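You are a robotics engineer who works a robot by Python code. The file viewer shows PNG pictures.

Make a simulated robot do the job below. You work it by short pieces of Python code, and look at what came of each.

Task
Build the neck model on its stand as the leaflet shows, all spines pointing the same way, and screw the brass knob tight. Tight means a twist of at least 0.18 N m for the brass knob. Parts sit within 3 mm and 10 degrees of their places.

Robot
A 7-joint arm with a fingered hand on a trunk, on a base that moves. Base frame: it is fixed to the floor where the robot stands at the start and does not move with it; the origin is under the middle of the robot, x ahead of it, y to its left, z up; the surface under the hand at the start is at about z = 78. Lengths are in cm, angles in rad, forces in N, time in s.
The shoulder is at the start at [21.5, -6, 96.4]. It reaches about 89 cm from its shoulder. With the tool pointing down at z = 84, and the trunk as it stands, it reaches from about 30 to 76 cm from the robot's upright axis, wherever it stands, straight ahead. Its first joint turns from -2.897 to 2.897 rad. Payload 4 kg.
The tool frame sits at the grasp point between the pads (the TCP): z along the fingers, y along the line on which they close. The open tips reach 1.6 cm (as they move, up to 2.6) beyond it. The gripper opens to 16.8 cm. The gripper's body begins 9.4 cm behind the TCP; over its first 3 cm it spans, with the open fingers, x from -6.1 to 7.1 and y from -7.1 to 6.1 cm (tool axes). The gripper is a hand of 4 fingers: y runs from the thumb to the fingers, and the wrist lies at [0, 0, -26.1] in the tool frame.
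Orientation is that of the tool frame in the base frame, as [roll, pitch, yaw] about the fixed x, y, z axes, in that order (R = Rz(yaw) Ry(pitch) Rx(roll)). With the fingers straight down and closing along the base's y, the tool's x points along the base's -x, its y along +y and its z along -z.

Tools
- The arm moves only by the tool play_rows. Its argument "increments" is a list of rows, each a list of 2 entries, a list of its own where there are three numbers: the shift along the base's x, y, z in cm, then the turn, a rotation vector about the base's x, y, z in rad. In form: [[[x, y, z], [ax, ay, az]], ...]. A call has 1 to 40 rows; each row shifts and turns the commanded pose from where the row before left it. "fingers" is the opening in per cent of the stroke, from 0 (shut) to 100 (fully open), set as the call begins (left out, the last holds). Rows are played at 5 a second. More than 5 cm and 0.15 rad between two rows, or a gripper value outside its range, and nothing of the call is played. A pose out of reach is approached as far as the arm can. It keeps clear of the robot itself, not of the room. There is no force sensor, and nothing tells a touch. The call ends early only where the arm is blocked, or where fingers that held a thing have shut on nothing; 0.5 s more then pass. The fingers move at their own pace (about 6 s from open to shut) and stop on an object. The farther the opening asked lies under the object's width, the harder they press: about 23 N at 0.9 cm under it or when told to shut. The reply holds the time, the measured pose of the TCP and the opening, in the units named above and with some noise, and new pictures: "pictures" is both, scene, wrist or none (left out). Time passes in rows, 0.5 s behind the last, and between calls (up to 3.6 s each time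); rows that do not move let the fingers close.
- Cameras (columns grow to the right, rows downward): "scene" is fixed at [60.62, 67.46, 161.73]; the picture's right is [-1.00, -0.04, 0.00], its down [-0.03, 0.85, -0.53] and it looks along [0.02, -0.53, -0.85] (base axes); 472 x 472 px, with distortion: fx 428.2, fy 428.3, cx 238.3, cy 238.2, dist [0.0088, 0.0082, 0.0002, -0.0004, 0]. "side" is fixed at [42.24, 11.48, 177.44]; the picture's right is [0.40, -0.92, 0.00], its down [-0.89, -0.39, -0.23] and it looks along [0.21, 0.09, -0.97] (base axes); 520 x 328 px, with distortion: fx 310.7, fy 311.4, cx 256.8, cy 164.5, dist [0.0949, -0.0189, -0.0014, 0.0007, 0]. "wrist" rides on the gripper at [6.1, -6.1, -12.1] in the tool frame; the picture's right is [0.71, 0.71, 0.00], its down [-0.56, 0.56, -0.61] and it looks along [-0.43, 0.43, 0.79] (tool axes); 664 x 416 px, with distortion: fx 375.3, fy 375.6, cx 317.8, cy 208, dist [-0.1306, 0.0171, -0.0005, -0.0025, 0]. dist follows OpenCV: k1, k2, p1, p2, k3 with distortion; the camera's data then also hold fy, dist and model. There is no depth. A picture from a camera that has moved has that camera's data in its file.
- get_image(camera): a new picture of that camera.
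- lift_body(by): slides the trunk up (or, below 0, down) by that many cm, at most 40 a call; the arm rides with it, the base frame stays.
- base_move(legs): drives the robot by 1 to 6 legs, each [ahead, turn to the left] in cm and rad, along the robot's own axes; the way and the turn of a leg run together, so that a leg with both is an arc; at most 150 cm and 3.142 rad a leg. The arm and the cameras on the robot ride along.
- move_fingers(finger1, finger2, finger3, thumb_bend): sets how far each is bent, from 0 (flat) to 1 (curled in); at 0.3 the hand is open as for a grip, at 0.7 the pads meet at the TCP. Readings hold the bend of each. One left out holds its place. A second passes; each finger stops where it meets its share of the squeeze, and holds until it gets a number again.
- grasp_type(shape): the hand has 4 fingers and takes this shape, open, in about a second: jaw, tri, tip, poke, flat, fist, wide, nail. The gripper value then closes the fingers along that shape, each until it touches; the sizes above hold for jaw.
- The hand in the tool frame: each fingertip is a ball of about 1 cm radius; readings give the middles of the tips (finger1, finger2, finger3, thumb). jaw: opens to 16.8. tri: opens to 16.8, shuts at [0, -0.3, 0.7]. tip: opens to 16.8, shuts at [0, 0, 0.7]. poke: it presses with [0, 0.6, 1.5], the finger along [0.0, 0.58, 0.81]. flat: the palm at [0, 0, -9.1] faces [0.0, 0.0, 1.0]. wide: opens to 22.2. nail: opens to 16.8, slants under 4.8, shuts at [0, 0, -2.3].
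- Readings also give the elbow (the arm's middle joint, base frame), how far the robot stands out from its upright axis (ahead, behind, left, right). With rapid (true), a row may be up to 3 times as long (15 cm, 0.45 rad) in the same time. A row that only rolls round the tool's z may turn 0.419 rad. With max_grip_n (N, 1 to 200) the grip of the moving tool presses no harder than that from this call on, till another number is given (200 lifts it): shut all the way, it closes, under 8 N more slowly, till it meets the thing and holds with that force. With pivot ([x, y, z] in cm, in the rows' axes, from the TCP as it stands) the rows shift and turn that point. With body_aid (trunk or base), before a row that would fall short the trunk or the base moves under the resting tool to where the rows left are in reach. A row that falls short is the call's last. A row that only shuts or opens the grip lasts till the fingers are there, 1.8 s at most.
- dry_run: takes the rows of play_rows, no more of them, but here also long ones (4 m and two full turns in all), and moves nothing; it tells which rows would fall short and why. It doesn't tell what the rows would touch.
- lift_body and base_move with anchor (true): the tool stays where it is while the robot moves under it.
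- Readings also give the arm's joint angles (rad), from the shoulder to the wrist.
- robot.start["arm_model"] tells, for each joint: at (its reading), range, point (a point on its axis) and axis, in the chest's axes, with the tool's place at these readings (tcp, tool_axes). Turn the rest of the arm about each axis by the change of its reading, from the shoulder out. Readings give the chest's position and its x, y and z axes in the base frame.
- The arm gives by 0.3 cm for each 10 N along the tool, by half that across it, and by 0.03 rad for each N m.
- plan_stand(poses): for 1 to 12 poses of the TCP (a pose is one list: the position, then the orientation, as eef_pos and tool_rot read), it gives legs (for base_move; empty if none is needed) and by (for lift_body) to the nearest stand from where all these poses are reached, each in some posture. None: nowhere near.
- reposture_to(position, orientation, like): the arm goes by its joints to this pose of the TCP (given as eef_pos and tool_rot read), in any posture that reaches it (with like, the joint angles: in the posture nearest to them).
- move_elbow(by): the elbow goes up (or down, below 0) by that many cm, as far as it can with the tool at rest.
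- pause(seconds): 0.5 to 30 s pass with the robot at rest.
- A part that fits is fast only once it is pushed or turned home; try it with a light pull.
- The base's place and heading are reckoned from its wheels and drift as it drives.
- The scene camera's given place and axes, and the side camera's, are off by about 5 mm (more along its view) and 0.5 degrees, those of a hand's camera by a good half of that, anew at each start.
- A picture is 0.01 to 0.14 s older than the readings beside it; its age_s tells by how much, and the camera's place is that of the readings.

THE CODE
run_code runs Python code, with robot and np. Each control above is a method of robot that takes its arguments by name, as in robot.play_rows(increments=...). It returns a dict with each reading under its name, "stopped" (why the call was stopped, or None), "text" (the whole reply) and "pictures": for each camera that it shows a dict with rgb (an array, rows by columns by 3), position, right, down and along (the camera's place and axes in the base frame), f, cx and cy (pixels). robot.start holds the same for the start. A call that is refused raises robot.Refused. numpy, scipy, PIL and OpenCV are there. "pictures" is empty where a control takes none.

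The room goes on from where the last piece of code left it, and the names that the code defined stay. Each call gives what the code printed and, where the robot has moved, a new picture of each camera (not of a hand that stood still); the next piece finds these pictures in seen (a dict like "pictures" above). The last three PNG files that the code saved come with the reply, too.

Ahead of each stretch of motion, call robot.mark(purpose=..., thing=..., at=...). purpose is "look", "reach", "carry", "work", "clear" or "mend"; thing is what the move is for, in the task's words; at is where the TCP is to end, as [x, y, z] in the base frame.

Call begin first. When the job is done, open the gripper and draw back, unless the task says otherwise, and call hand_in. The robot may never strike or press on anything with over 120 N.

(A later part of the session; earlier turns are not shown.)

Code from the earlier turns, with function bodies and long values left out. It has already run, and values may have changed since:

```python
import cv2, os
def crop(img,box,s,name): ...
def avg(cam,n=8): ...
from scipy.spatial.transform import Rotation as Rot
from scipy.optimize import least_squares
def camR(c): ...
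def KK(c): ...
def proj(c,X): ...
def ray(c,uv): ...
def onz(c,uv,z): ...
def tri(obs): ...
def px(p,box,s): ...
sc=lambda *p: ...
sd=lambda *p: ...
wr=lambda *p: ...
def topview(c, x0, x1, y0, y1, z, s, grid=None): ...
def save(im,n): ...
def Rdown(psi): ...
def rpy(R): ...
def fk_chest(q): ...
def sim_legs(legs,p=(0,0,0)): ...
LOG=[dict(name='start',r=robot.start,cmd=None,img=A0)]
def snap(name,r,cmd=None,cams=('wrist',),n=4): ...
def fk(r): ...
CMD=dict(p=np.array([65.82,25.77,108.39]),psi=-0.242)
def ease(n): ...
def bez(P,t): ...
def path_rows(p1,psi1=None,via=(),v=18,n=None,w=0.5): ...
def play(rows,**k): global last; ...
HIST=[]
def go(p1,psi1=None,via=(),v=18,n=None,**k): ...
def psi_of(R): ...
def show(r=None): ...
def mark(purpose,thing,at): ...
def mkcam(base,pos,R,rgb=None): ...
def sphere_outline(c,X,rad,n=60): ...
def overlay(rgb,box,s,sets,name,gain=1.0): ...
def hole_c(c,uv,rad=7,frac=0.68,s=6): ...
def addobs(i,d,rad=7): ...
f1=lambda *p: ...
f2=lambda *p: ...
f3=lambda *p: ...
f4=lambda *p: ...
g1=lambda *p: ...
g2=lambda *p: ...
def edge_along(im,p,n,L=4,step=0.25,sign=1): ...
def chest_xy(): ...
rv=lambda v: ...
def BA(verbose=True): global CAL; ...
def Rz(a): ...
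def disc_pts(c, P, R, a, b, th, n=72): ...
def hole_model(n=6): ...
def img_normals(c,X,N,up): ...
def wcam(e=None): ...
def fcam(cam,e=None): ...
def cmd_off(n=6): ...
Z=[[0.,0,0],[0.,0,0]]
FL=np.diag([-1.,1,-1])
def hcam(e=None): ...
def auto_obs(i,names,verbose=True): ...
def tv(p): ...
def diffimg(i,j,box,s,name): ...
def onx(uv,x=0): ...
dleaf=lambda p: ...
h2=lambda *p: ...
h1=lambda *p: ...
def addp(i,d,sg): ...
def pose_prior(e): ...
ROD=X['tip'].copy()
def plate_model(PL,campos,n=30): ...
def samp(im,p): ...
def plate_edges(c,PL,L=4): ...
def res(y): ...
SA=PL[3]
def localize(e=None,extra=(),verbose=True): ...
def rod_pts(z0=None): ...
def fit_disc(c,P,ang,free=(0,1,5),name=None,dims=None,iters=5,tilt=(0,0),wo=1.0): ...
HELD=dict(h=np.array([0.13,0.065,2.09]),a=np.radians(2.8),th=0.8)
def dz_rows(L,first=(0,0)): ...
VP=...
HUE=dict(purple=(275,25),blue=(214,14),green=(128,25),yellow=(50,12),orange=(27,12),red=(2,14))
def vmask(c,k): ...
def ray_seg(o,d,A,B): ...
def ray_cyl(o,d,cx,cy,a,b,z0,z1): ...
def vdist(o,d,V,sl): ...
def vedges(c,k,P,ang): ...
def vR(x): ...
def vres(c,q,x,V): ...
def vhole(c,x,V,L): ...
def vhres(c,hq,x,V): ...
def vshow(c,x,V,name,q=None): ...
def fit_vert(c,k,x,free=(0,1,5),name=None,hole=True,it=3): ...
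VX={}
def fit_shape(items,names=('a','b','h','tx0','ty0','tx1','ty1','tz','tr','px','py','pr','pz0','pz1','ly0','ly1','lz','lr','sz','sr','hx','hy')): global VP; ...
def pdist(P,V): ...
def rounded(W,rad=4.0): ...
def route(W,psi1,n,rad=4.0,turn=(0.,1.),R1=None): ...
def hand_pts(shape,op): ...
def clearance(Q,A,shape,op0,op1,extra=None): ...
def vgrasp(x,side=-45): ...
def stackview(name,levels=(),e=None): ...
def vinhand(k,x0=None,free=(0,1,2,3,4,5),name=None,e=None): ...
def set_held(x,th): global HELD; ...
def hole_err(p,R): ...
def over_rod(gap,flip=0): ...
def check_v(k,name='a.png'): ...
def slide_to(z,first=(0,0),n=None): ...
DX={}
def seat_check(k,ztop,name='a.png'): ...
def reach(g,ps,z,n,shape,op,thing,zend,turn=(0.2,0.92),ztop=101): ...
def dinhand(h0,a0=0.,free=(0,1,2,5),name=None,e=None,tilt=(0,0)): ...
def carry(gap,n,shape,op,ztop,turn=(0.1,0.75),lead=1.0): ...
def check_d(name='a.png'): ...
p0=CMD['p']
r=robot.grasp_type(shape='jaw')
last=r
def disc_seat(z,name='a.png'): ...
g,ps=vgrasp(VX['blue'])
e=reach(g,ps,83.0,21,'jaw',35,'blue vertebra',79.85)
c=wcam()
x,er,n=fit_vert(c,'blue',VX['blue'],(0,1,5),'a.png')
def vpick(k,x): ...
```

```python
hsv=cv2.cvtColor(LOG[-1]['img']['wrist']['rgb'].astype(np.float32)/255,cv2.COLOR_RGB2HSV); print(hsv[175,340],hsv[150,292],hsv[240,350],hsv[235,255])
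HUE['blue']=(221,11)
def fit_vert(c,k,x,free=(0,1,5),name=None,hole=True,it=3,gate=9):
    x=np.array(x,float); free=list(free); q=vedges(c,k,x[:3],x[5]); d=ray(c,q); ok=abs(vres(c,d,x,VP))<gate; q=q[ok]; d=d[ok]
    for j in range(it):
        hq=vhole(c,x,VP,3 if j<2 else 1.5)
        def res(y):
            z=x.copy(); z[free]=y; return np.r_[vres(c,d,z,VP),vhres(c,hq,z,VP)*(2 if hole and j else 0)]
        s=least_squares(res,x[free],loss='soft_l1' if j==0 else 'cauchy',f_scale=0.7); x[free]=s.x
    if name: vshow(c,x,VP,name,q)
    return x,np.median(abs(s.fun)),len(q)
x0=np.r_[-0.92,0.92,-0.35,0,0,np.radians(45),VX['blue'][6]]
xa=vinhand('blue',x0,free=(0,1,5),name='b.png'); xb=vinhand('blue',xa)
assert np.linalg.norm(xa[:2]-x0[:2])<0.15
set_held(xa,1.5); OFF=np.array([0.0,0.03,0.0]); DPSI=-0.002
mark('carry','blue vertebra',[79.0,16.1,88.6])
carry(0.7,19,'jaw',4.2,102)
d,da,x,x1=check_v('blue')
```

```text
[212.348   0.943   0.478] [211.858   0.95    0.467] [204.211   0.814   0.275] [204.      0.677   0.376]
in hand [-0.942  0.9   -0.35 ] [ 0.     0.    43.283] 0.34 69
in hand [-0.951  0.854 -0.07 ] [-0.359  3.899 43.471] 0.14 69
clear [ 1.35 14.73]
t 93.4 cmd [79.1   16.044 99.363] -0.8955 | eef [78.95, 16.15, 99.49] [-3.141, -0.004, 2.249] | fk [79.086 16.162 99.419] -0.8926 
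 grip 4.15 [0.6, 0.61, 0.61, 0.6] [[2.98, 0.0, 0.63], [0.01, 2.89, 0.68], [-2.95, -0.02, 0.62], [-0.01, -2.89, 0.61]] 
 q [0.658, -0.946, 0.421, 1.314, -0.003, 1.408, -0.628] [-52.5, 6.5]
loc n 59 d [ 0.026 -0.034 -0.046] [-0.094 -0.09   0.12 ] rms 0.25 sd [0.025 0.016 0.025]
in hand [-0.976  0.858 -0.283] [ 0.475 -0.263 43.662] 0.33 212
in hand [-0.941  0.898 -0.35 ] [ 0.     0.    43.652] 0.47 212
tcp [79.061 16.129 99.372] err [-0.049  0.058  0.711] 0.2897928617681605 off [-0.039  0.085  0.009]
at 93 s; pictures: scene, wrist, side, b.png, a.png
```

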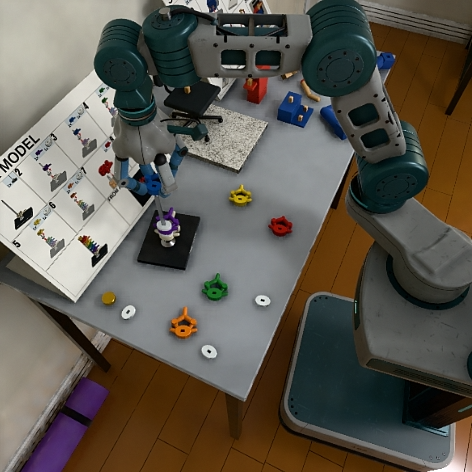

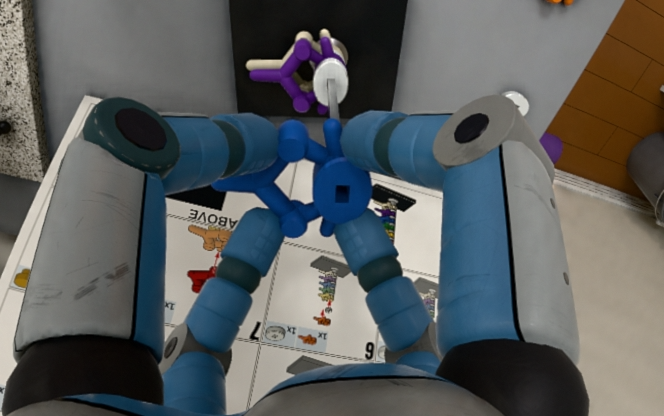

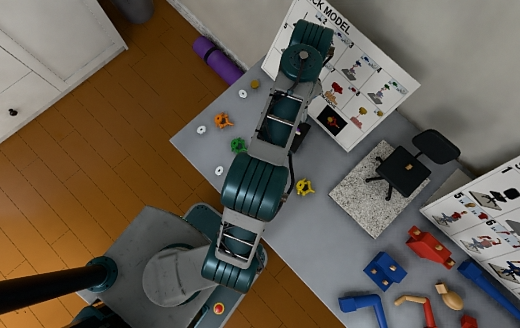

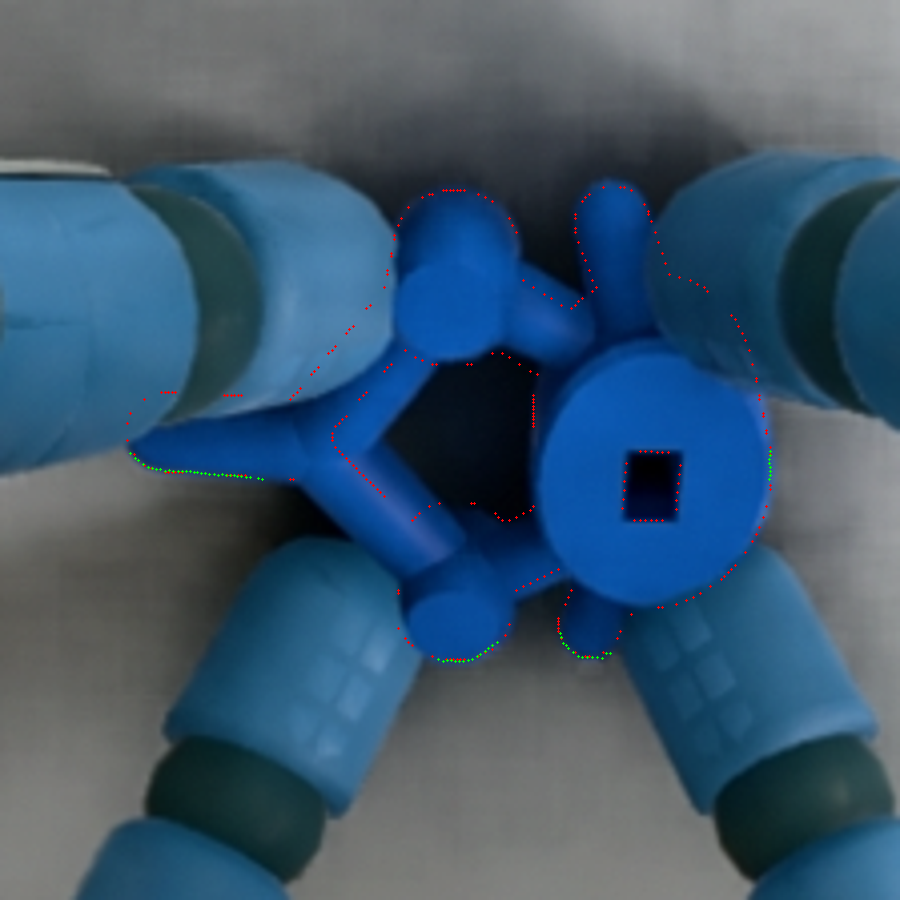

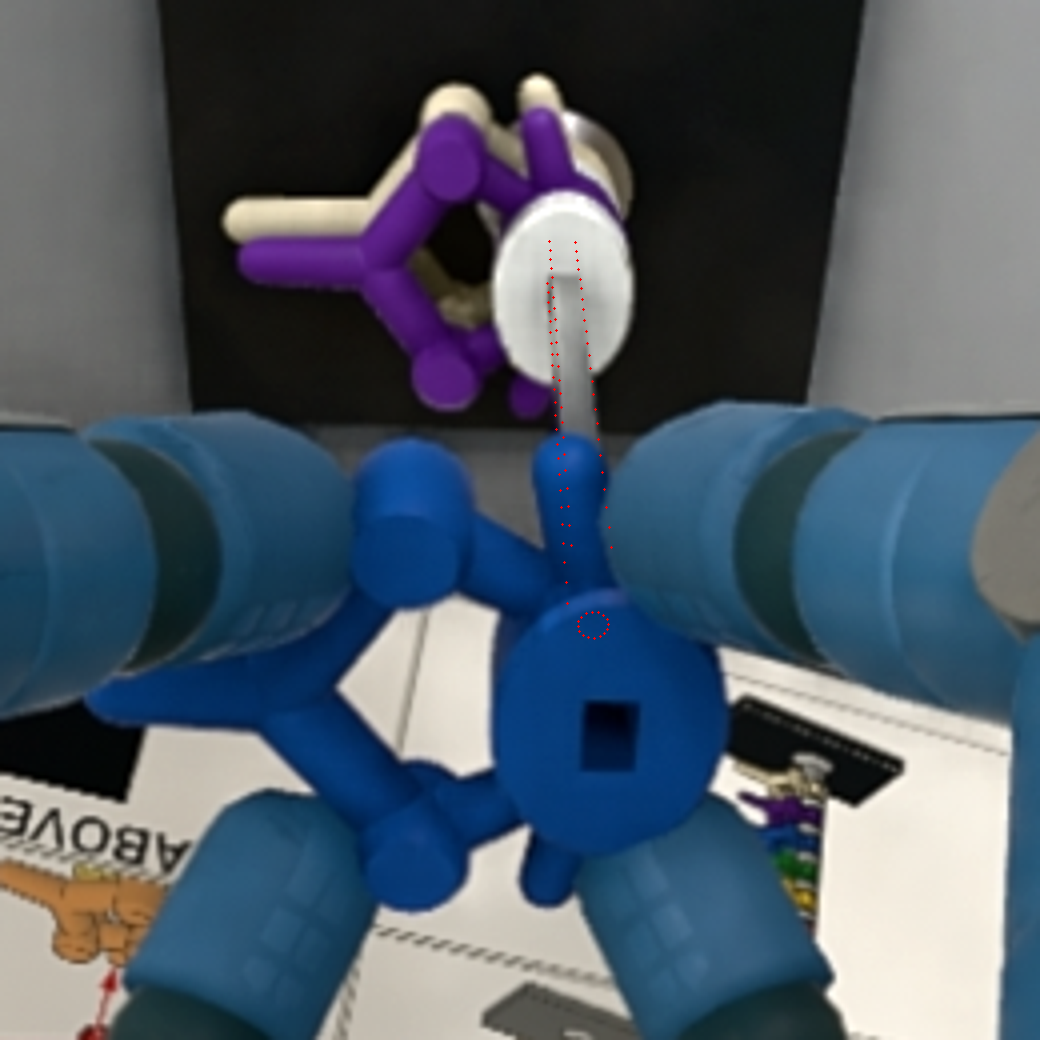

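```python
def vthread(k,d,zend):
    r=play(dz_rows([0.25,0.35,0.45,0.5,0.5,0.4],(-d[0],-d[1]*0.8)))
    d,da,x,x1=check_v(k,'b.png')
    assert d[2]<-1.55 and np.linalg.norm(x1[:2]-HELD['h'][:2])<0.1 and not r['stopped']
    r=slide_to(zend,(-d[0]*0.6,-d[1]*0.6+0.02)); show()
    return check_v(k,'b.png')
d,da,x,x1=vthread('blue',d,88.3)
```

```text
loc n 49 d [ 0.007 -0.008 -0.015] [-0.023 -0.026  0.171] rms 0.25 sd [0.032 0.015 0.022]
in hand [-0.983  0.856 -0.243] [ 0.733  0.499 43.645] 0.3 203
in hand [-0.939  0.917 -0.35 ] [ 0.     0.    43.213] 0.41 203
tcp [79.166 16.009 96.992] err [ 0.056 -0.06  -1.669] 0.3336335272457085 off [0.017 0.012 0.079]
t 97.4 cmd [79.115 16.053 88.3  ] -0.8955 | eef [79.19, 16.09, 88.3] [3.14, -0.002, 2.249] | fk [79.217 16.018 88.341] -0.8917 
 grip 4.16 [0.6, 0.61, 0.6, 0.6] [[2.98, 0.0, 0.63], [0.01, 2.89, 0.68], [-3.0, 0.06, 0.6], [-0.01, -2.89, 0.61]] 
 q [0.745, -1.049, 0.559, 1.489, -0.002, 1.093, -0.614] [-52.5, 6.5]
loc n 37 d [-0.001 -0.064 -0.011] [-0.086 -0.023  0.061] rms 0.18 sd [0.022 0.01  0.015]
in hand [-0.952  0.85  -0.256] [ 0.123  0.408 43.672] 0.29 154
in hand [-0.91   0.903 -0.35 ] [ 0.    0.   43.47] 0.27 154
tcp [79.135 16.034 88.324] err [  0.029  -0.036 -10.337] 0.3167433996958817 off [ 0.02  -0.019  0.024]
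at 97 s; pictures: scene, wrist, side, b.png
```

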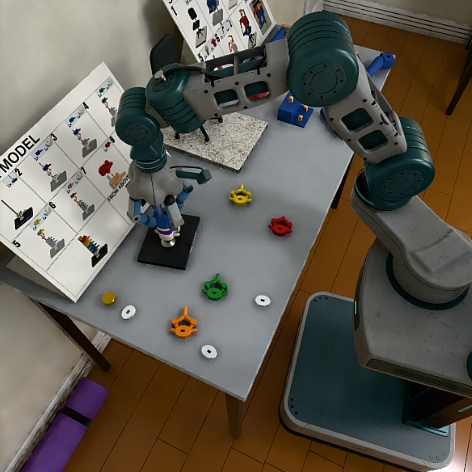

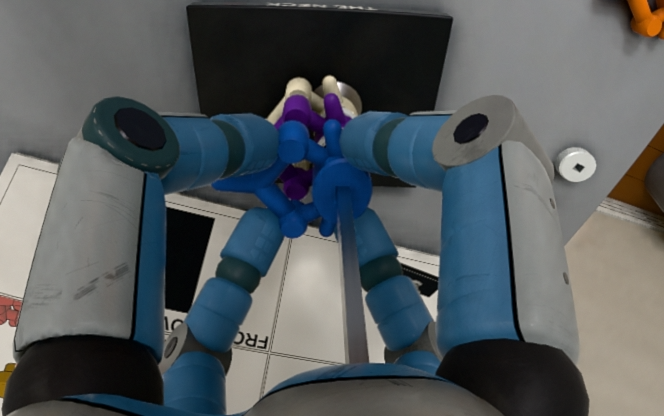

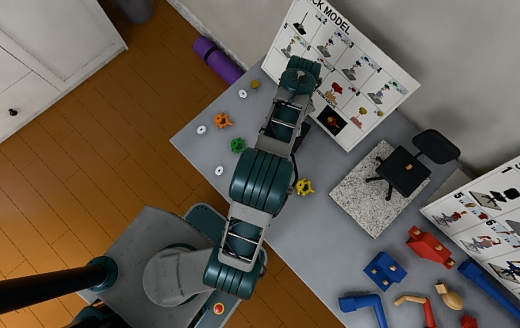

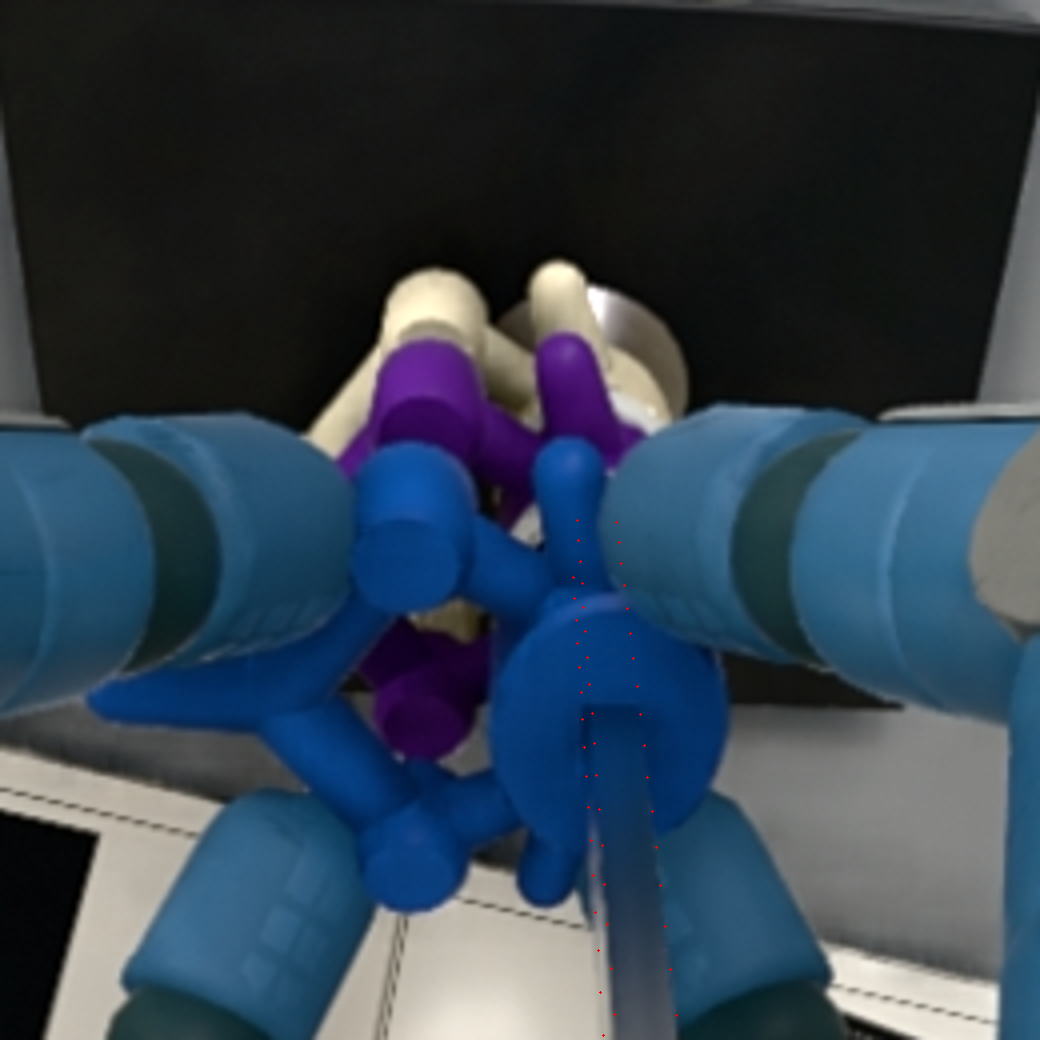

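```python
def Ry(a): return Rot.from_euler('y',a).as_matrix()
CMD['tilt']=0.
def Rh(psi,tilt): return Rz(psi)@Ry(tilt)
def play(rows,**k):
    global last
    r=robot.play_rows(increments=rows,**k); last=r
    CMD['p']=CMD['p']+np.sum([a[0] for a in rows],0); R=Rh(CMD['psi'],CMD['tilt']); ps=CMD['psi']
    for a in rows:
        R=rv(a[1])@R; ps+=(psi_of(R)-ps+np.pi)%(2*np.pi)-np.pi
    CMD['psi']=ps; CMD['tilt']=float(-np.arcsin(R[2,0]))
    if r['stopped']: print('STOPPED',r['stopped'],r['text'])
    HIST.append(dict(cmd=dict(CMD),r={k:v for k,v in r.items() if k!='pictures'}))
    return r
def with_tilt(Q,A,tilt1,span=(0.25,0.9)):
    n=len(Q)-1; u=np.clip((np.linspace(0,1,n+1)-span[0])/(span[1]-span[0]),0,1); T=CMD['tilt']+(tilt1-CMD['tilt'])*(0.5-0.5*np.cos(np.pi*u))
    return [[(Q[i+1]-Q[i]).tolist(),Rot.from_matrix(Rh(A[i+1],T[i+1])@Rh(A[i],T[i]).T).as_rotvec().tolist()] for i in range(n)]
def reach(g,ps,z,n,shape,op,thing,zend,turn=(0.2,0.92),ztop=101,tilt=0.,rad=8):
    p0=CMD['p']; rows,Q,A=route([[p0[0],p0[1],ztop],[g[0],g[1],ztop],[g[0],g[1],z]],ps,n,rad=rad,turn=turn); rows=with_tilt(Q,A,tilt)
    cl=clearance(Q,A,shape,16.8,op*0.168); print('clear',cl); assert min(cl)>0.8
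    t=robot.dry_run(increments=rows)['text']; assert t.startswith('every row'),t
    mark('reach',thing,[g[0],g[1],zend]); r=play(rows,fingers=op); show()
    return snap('hover',r,dict(CMD),('wrist','scene'))
p0=CMD['p']; mark('clear','blue vertebra',[p0[0],p0[1],100])
r=robot.grasp_type(shape='nail'); last=r; print(r['stopped'])
xs=seat_check('blue',87.59,'c.png'); assert abs(xs[2]-87.59)<0.2
e=reach(DX['d4'][:3]+Rz(DX['d4'][5])@[0.1,0,0],DX['d4'][5],80.5,23,'nail',21,'third white disc',76.7,tilt=np.radians(-3.5))
c=wcam(); x,er=fit_disc(c,DX['d4'][:3],DX['d4'][5],(0,1,5),'a.png'); print(x[:3],np.degrees(x[5]),er,pose_prior(e)[0])
crop(e['img']['scene']['rgb'],(120,250,290,410),6,'b.png')
```

```text
None
loc n 66 d [-0.053 -0.048 -0.007] [-0.091  0.063  0.279] rms 0.19 sd [0.021 0.009 0.012]
seat [79.216 17.335 87.51 ] -0.23722450697528674 0.40890375427582226 233 tcp [79.014 16.024 88.323]
clear [2.37 3.03]
t 103.4 cmd [67.957 41.866 80.5  ] -0.5738 | eef [67.78, 41.9, 80.72] [-3.135, 0.059, 2.571] | fk [67.689 41.992 80.724] -0.5706 
 grip 3.53 [0.05, 0.69, 0.04, 0.45] [[12.35, 0.06, -1.27], [0.02, 2.7, -2.43], [-12.44, 0.02, -1.31], [0.06, -2.66, -2.28]] 
 q [0.546, -1.564, 0.565, 1.789, 0.082, 0.778, -0.281] [-52.5, 6.5]
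[67.839 41.989 78.761] -29.49011266486075 0.15942797328521932 [67.725 41.9   80.691]
at 103 s; pictures: scene, wrist, side, c.png, a.png, b.png
```

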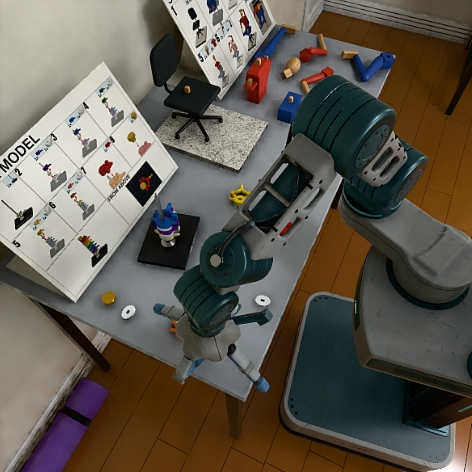

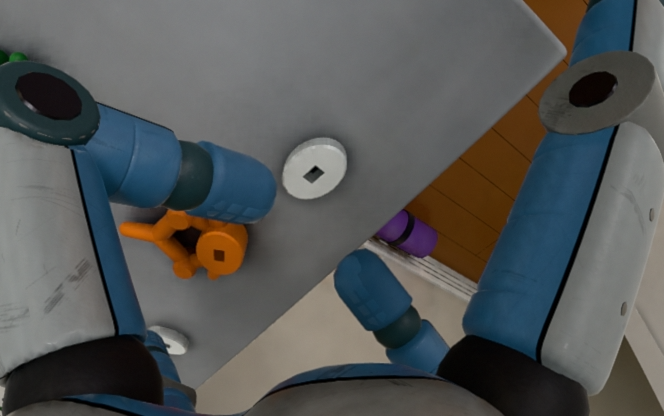

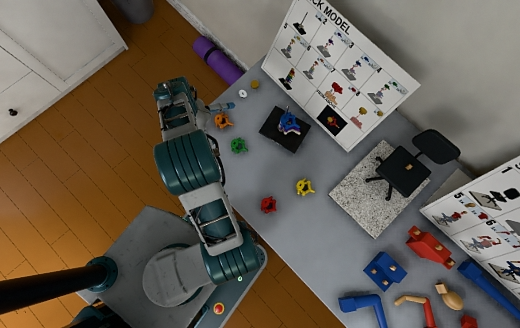

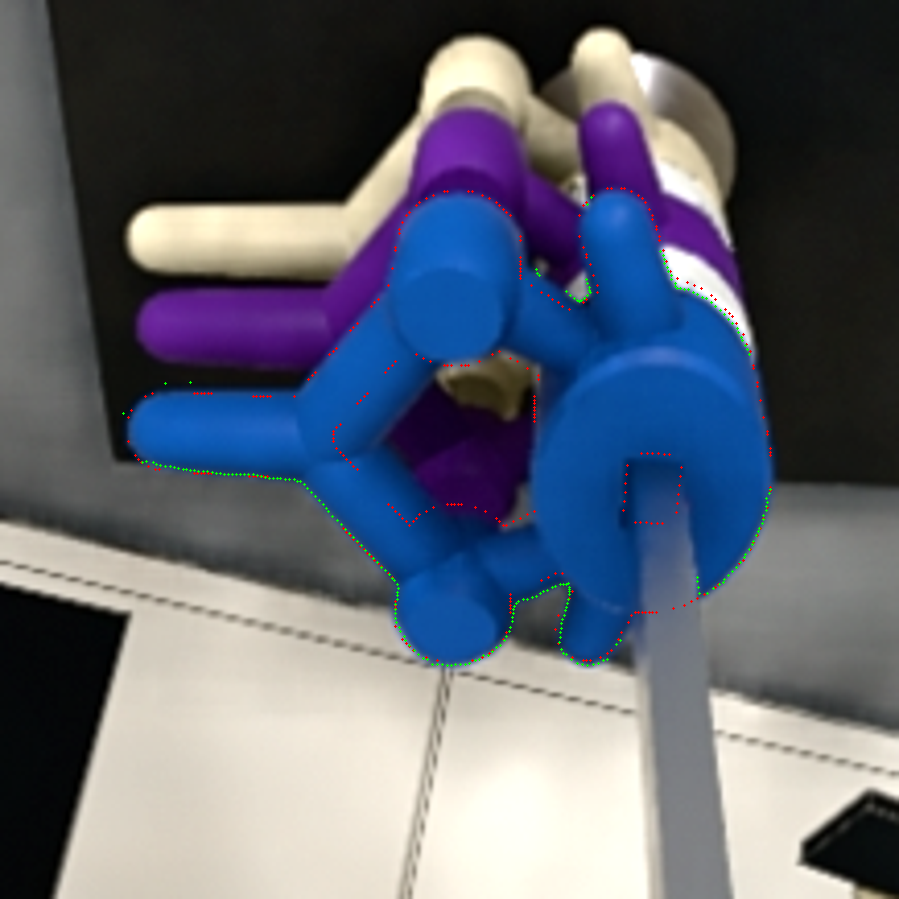

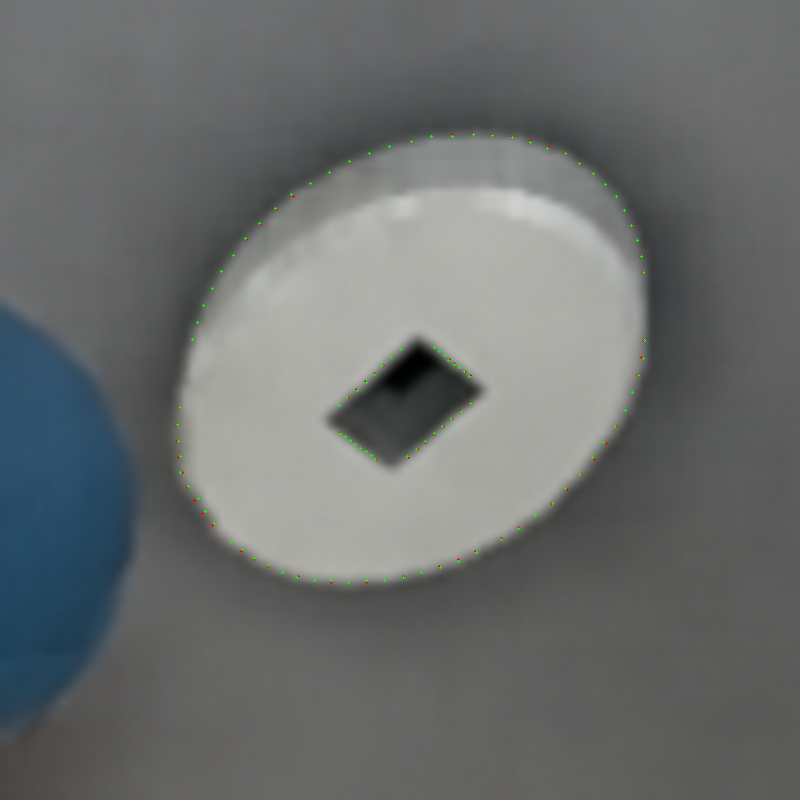

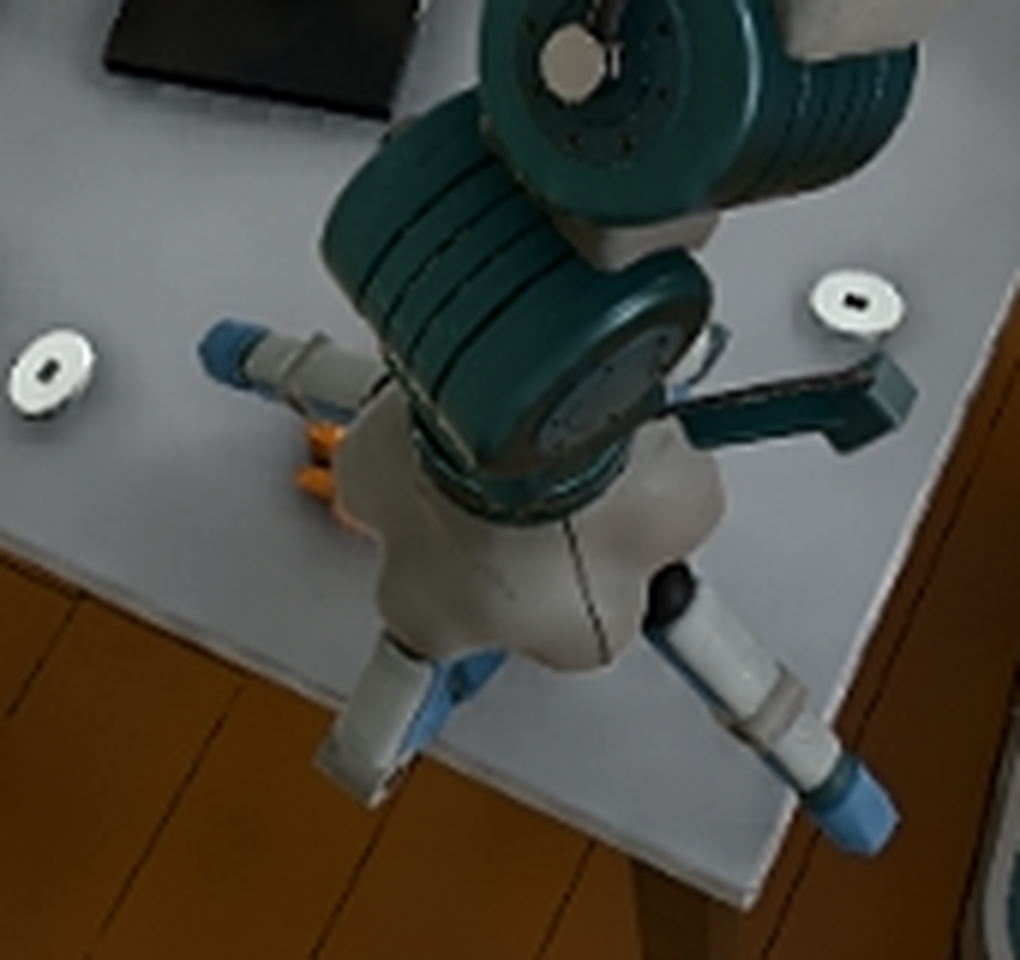

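```python
def ddown(x,zc,dpsi=0.):
    p,R=pose_prior(LOG[-1]); ps=x[5]+dpsi; tt=x[:3]-Rh(ps,CMD['tilt'])@[0,0,1.65]; t=CMD['p']+np.r_[tt[:2]-p[:2],0]*0.8; t[2]=zc
    r=go(t,CMD['psi']+(ps-psi_of(R)+np.pi/2)%np.pi-np.pi/2,n=7,max_grip_n=5); show()
    e=snap('down',r,dict(CMD),('wrist','scene')); e['contact']=True; p,R=pose_prior(e); print(p)
    return dinhand(FL@R.T@(x[:3]-p),-dpsi,name='a.png',tilt=(0,-CMD['tilt']))
xh=ddown(x,76.5)
crop(LOG[-1]['img']['scene']['rgb'],(120,250,290,410),6,'b.png')
```

```text
t 105.2 cmd [68.118 41.897 76.5  ] -0.5174 | eef [68.04, 41.99, 76.66] [-3.14, 0.063, 2.627] | fk [67.946 42.011 76.747] -0.5157 
 grip 3.53 [0.05, 0.69, 0.03, 0.45] [[12.35, 0.06, -1.27], [0.02, 2.7, -2.43], [-12.56, 0.04, -1.31], [0.06, -2.66, -2.28]] 
 q [0.538, -1.552, 0.66, 1.798, 0.077, 0.667, -0.33] [-52.5, 6.5]
[68.04  42.048 76.683]
disc in hand [-0.013 -0.046  2.042] [ 0.     3.5   -1.359] hole [-0.013 -0.045] -0.4 0.17
at 105 s; pictures: scene, wrist, side, a.png, b.png
```

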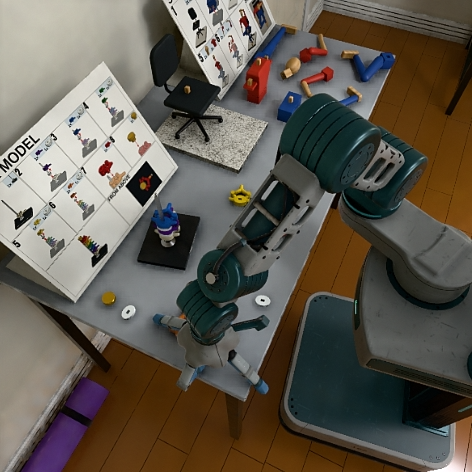

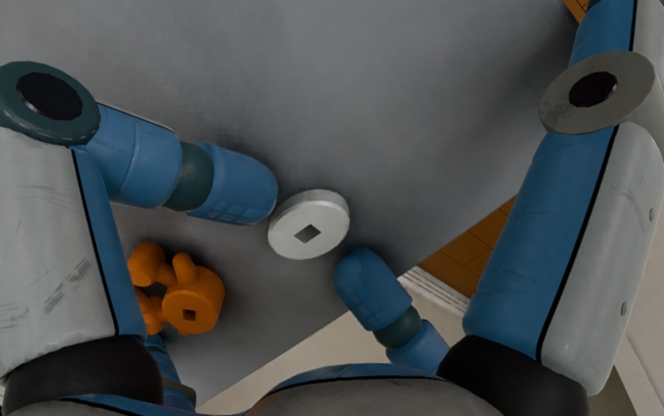

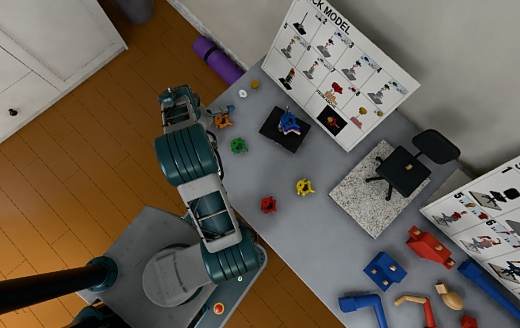

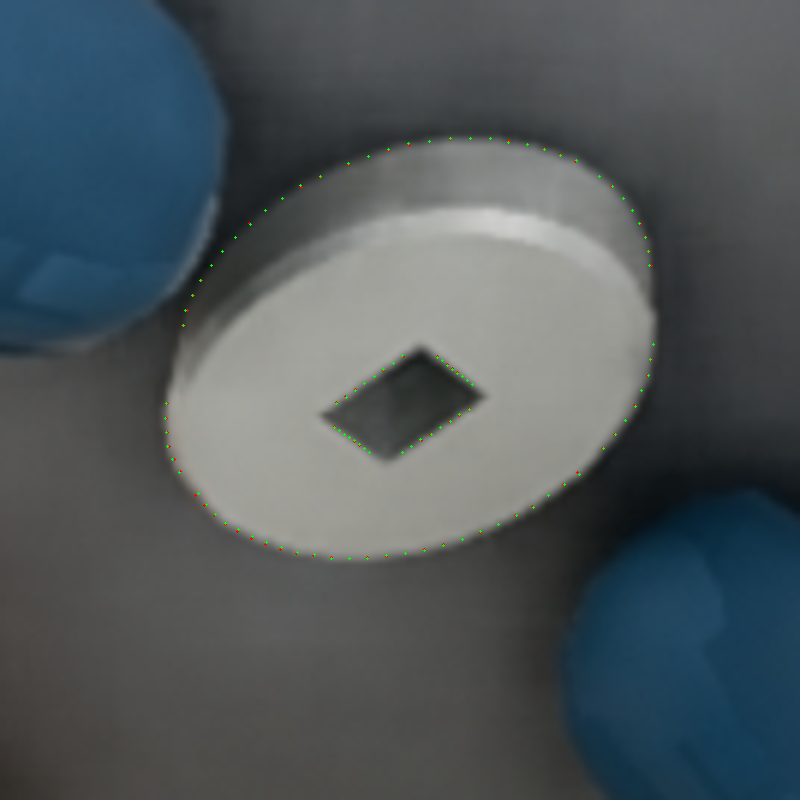

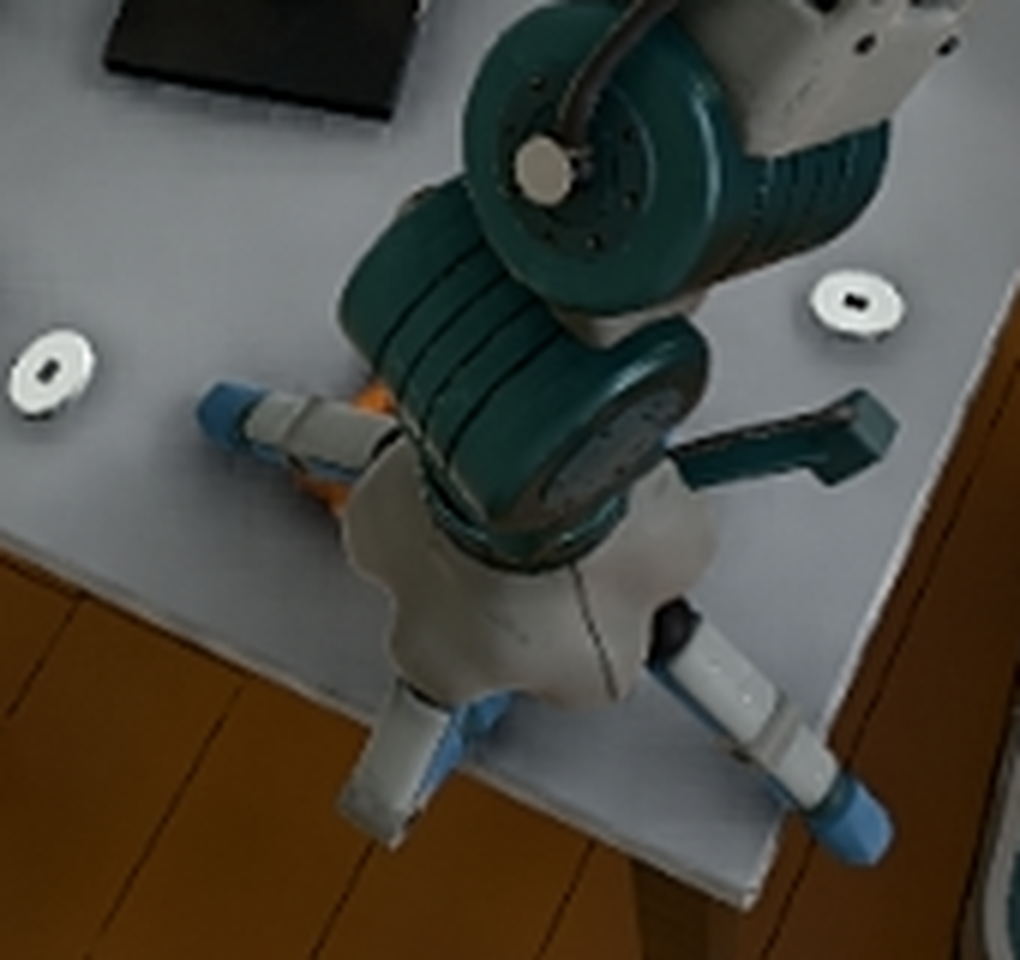

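```python
def over_rod(gap,flip=0):
    ps=SA-HELD['a']+flip; return ROD+[0,0,gap]-Rh(ps,CMD['tilt'])@(HELD['h']-HELD['R']@[0,0,HELD['th']])-OFF, ps-DPSI
def dshut(xh,thing,zend):
    r=play([Z],fingers=0,max_grip_n=5); show()
    e=snap('shut',r,dict(CMD)); e['contact']=True; xh=dinhand(xh[:3]*[1,0,1],xh[5],name='b.png',tilt=(0,-CMD['tilt']))
    assert 1.7<r['grip_width']<2.7
    mark('carry',thing,[79.2,17.3,zend])
    r=play(dz_rows([-0.6,-0.8,-0.8])); show()
    e=snap('lift',r,dict(CMD)); xh=dinhand(xh[:3],xh[5],tilt=(0,-CMD['tilt'])); return dinhand(xh[:3],xh[5],free=range(6),name='a.png',tilt=(0,-CMD['tilt']))
xt=dshut(xh,'third white disc',88.2)
assert xt[2]>1.8 and abs(xt[3])<0.06 and abs(xt[4]+CMD['tilt'])<0.06
set_held(xt,0.8); OFF=np.array([-0.03,0.05,0.0]); DPSI=0.002
carry(0.7,16,'nail',2.0,100.5)
d,da,x,p,R=check_d()
```

```text
t 106.5 cmd [68.118 41.897 76.5  ] -0.5174 | eef [68.1, 42.05, 76.79] [3.141, 0.066, 2.624] | fk [67.998 42.04  76.819] -0.5178 
 grip 2.12 [0.08, 0.73, 0.06, 0.51] [[12.12, -0.06, -1.01], [0.01, 2.0, -2.42], [-12.26, 0.02, -1.22], [-0.02, -1.88, -2.37]] 
 q [0.538, -1.553, 0.658, 1.799, 0.079, 0.665, -0.328] [-52.5, 6.5]
disc in hand [0.007 0.057 2.123] [ 0.     3.5   -1.901] hole [0.008 0.055] -0.5 0.16
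t 107.6 cmd [68.118 41.897 78.7  ] -0.5174 | eef [67.95, 41.92, 78.74] [3.14, 0.059, 2.626] | fk [67.942 42.056 78.769] -0.5162 
 grip 1.98 [0.17, 0.73, 0.19, 0.51] [[11.15, -0.04, -0.15], [0.01, 2.0, -2.42], [-10.72, -0.07, -0.09], [0.02, -1.91, -2.27]] 
 q [0.536, -1.548, 0.607, 1.801, 0.075, 0.716, -0.333] [-52.5, 6.5]
disc in hand [0.019 0.054 2.018] [ 0.     3.5   -1.961] hole [0.021 0.054] -0.9 0.15
disc in hand [0.006 0.039 2.043] [-0.121  4.021 -1.478] hole [0.005 0.039] -0.6 0.14
clear [0.98 6.48]
t 111.2 cmd [79.367 17.269 96.273] -0.1183 | eef [79.25, 17.4, 96.3] [-3.138, 0.054, 3.023] | fk [79.068 17.388 96.313] -0.1192 
 grip 1.96 [0.23, 0.73, 0.15, 0.51] [[10.28, 0.01, 0.34], [0.01, 2.0, -2.42], [-11.1, -0.04, -0.14], [0.02, -1.91, -2.27]] 
 q [0.709, -1.054, 0.412, 1.438, 0.051, 1.239, -1.396] [-52.5, 6.5]
loc n 46 d [-0.053 -0.06  -0.021] [-0.133  0.082  0.139] rms 0.19 sd [0.023 0.016 0.026]
disc in hand [0.001 0.053 2.054] [ 0.315  4.129 -1.513] hole [0.001 0.052] -1.2 0.16
tcp [79.136 17.35  96.258] err [-0.193  0.036  0.685] -0.1375566945977967 off [-0.231  0.081 -0.015]
at 111 s; pictures: scene, wrist, side, b.png, a.png
```

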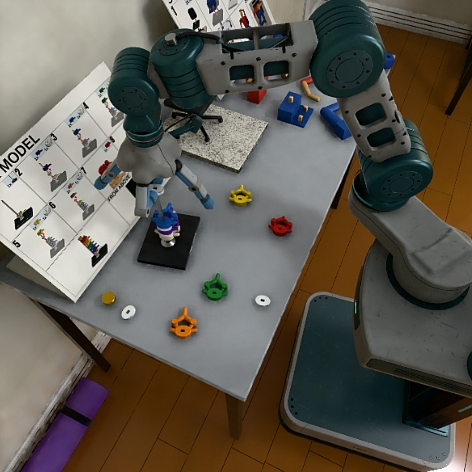

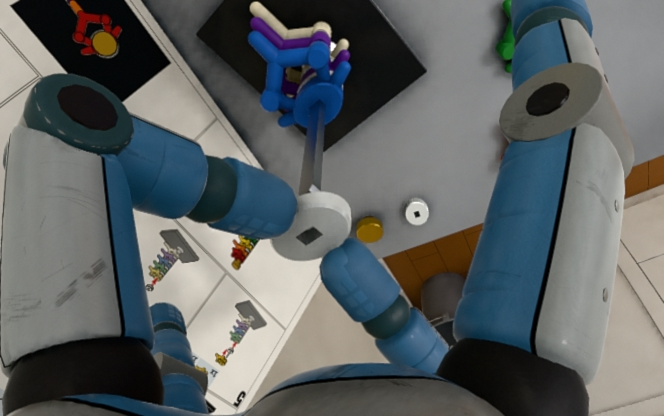

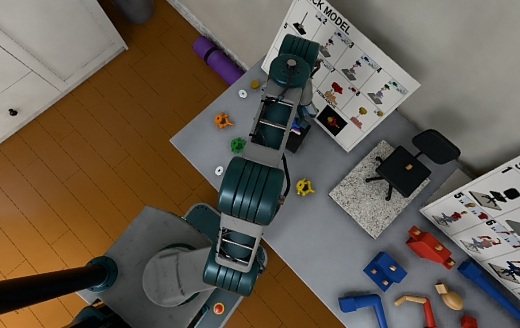

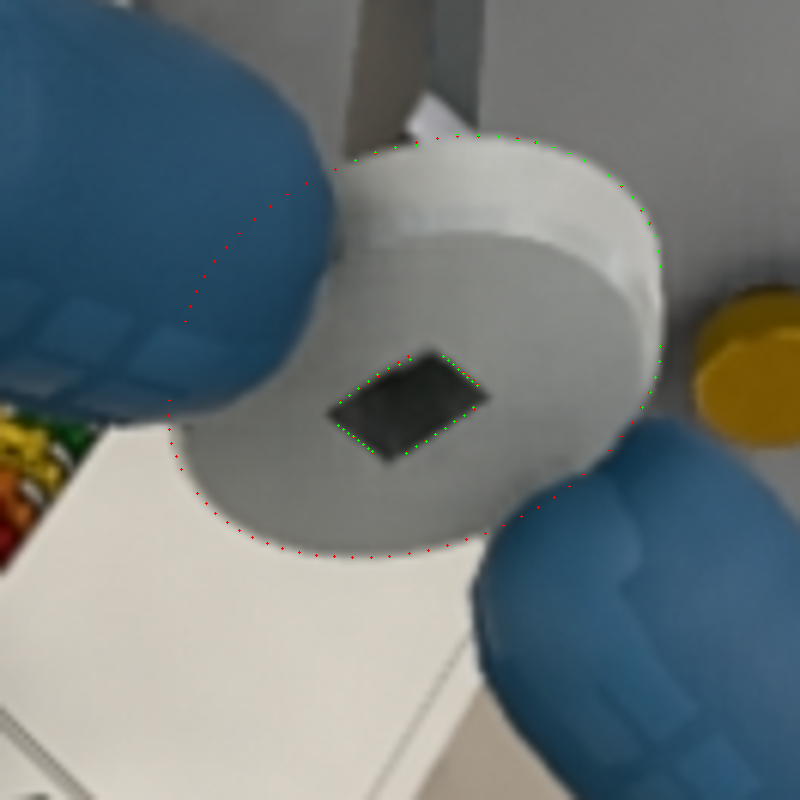

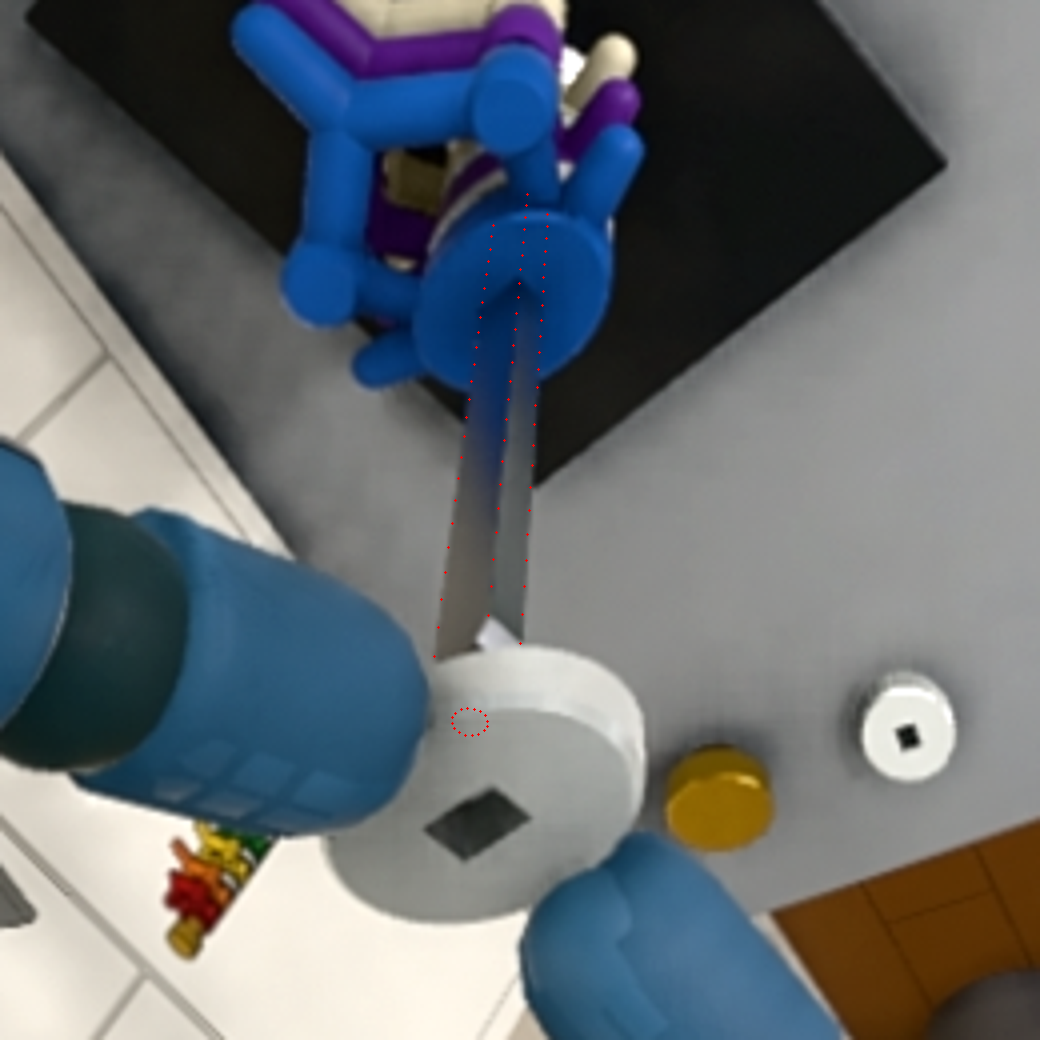

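```python
def dthread(x,p,R):
    set_held(x,0.8); d,da=hole_err(p,R); print(d)
    L=np.array([0.2,0.3,0.4,0.45,0.4]); r=play(dz_rows(L*(d[2]+1.1)/L.sum(),(-d[0]*0.85,-d[1]*0.8))); show()
    e=snap('d',last,dict(CMD)); c,p,R=localize(); d,da=hole_err(p,R); print(d)
    overlay(c['rgb'],(245,120,375,285),7,[proj(c,rod_pts())],'a.png',1.1); return d
d=dthread(x,p,R)
```

```text
[-0.198  0.057  0.695]
t 112.5 cmd [79.535 17.224 94.478] -0.1183 | eef [79.34, 17.16, 94.46] [-3.138, 0.054, 3.023] | fk [79.281 17.277 94.593] -0.1198 
 grip 1.96 [0.23, 0.73, 0.15, 0.51] [[10.28, 0.01, 0.34], [-0.02, 1.88, -2.45], [-11.1, -0.04, -0.14], [0.02, -1.91, -2.27]] 
 q [0.716, -1.058, 0.435, 1.464, 0.044, 1.189, -1.391] [-52.5, 6.5]
loc n 42 d [0.014 0.019 0.008] [ 0.036 -0.069  0.191] rms 0.2 sd [0.025 0.014 0.023]
[ 0.026 -0.052 -1.033]
at 113 s; pictures: scene, wrist, side, a.png
```

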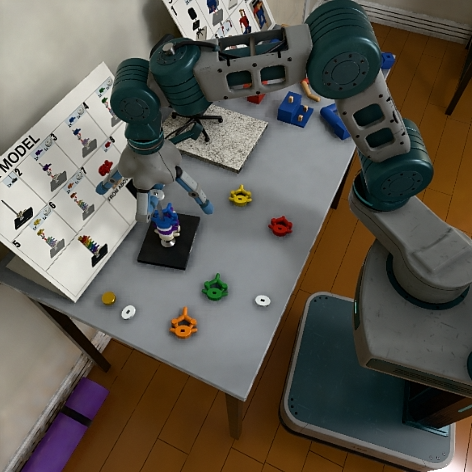

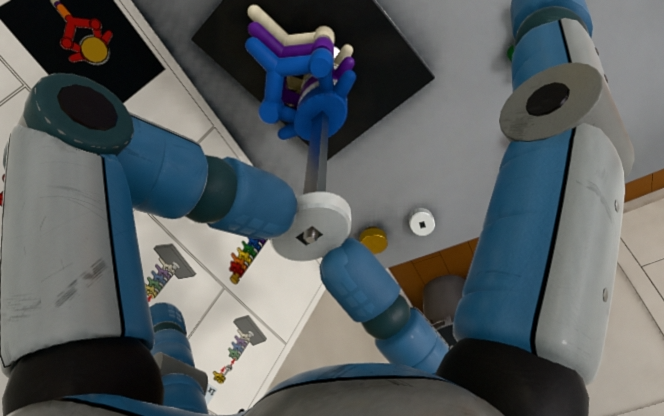

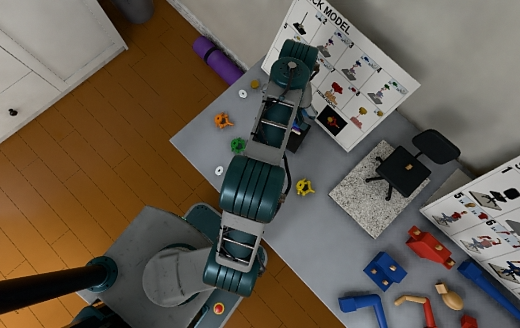

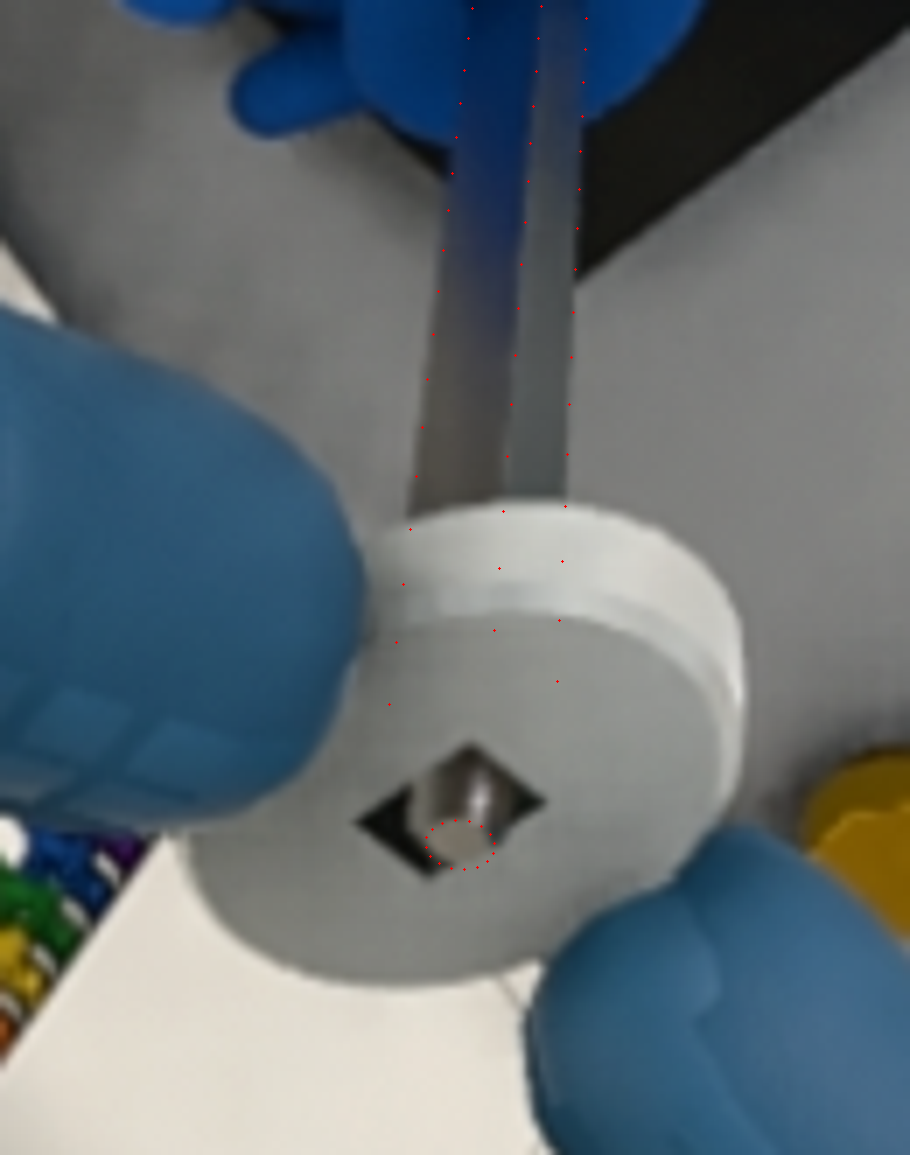

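```python
r=slide_to(88.2,(-0.07,0.04),n=7); show()
e=snap('d',last,dict(CMD)); crop(e['img']['wrist']['rgb'],(190,30,450,290),3,'b.png')
def drelease(thing,zseat,rise=3.2):
    p0=CMD['p']; mark('clear',thing,[p0[0],p0[1],p0[2]+rise])
    r=play([Z,Z]+dz_rows(-rise*np.array([0.15,0.3,0.35,0.2])),fingers=21)
    r=robot.grasp_type(shape='jaw'); print(r['stopped'])
    global last; last=r
    disc_seat(zseat)
drelease('third white disc',88.35)
```

```text
STOPPED stopped in row 6: the held thing left the tool; the commanded pose is now the measured one time: 114.0
eef_pos: [79.4, 17.38, 88.84]
tool_rot: [-3.138, 0.054, 3.023]
grip_width: 0.19
shape: nail
bend: [0.05, 0.77, 0.05, 0.57]
fingertips: [[12.33, 0.02, -1.17], [0.02, 1.02, -2.32], [-12.42, 0.01, -1.12], [0.01, -0.96, -2.31]]
joint angles: [0.737, -1.082, 0.511, 1.555, 0.031, 1.023, -1.374]
elbow: [51.01, 15.0, 125.48]
joints allow a turn about the tool's z of: [4.363, -1.571]
trunk travel left (down, up): [-52.6, 6.4]
robot x, y, heading: [19.93, 28.47, -0.24]
stands out: [73.8, 26.2, 26.7, 26.7]
chest position: [20.08, 28.58, 104.18]
chest axes: [[0.9711, -0.2385, -0.0001], [0.2385, 0.9711, 0.0], [0.0001, 0.0, 1.0]]
stopped in row 6: the held thing left the tool; the commanded pose is now the measured one
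t 114.0 cmd [79.465 17.264 88.2  ] -0.1183 | eef [79.4, 17.38, 88.84] [-3.138, 0.054, 3.023] | fk [79.231 17.336 88.822] -0.1196 
 grip 0.19 [0.05, 0.77, 0.05, 0.57] [[12.33, 0.02, -1.17], [0.02, 1.02, -2.32], [-12.42, 0.01, -1.12], [0.01, -0.96, -2.31]] 
 q [0.737, -1.082, 0.511, 1.555, 0.031, 1.023, -1.374] [-52.6, 6.4]
None
loc n 43 d [-0.005 -0.085 -0.047] [-0.156  0.004  0.129] rms 0.14 sd [0.028 0.013 0.02 ]
at 117 s; pictures: scene, wrist, side, b.png, a.png
```

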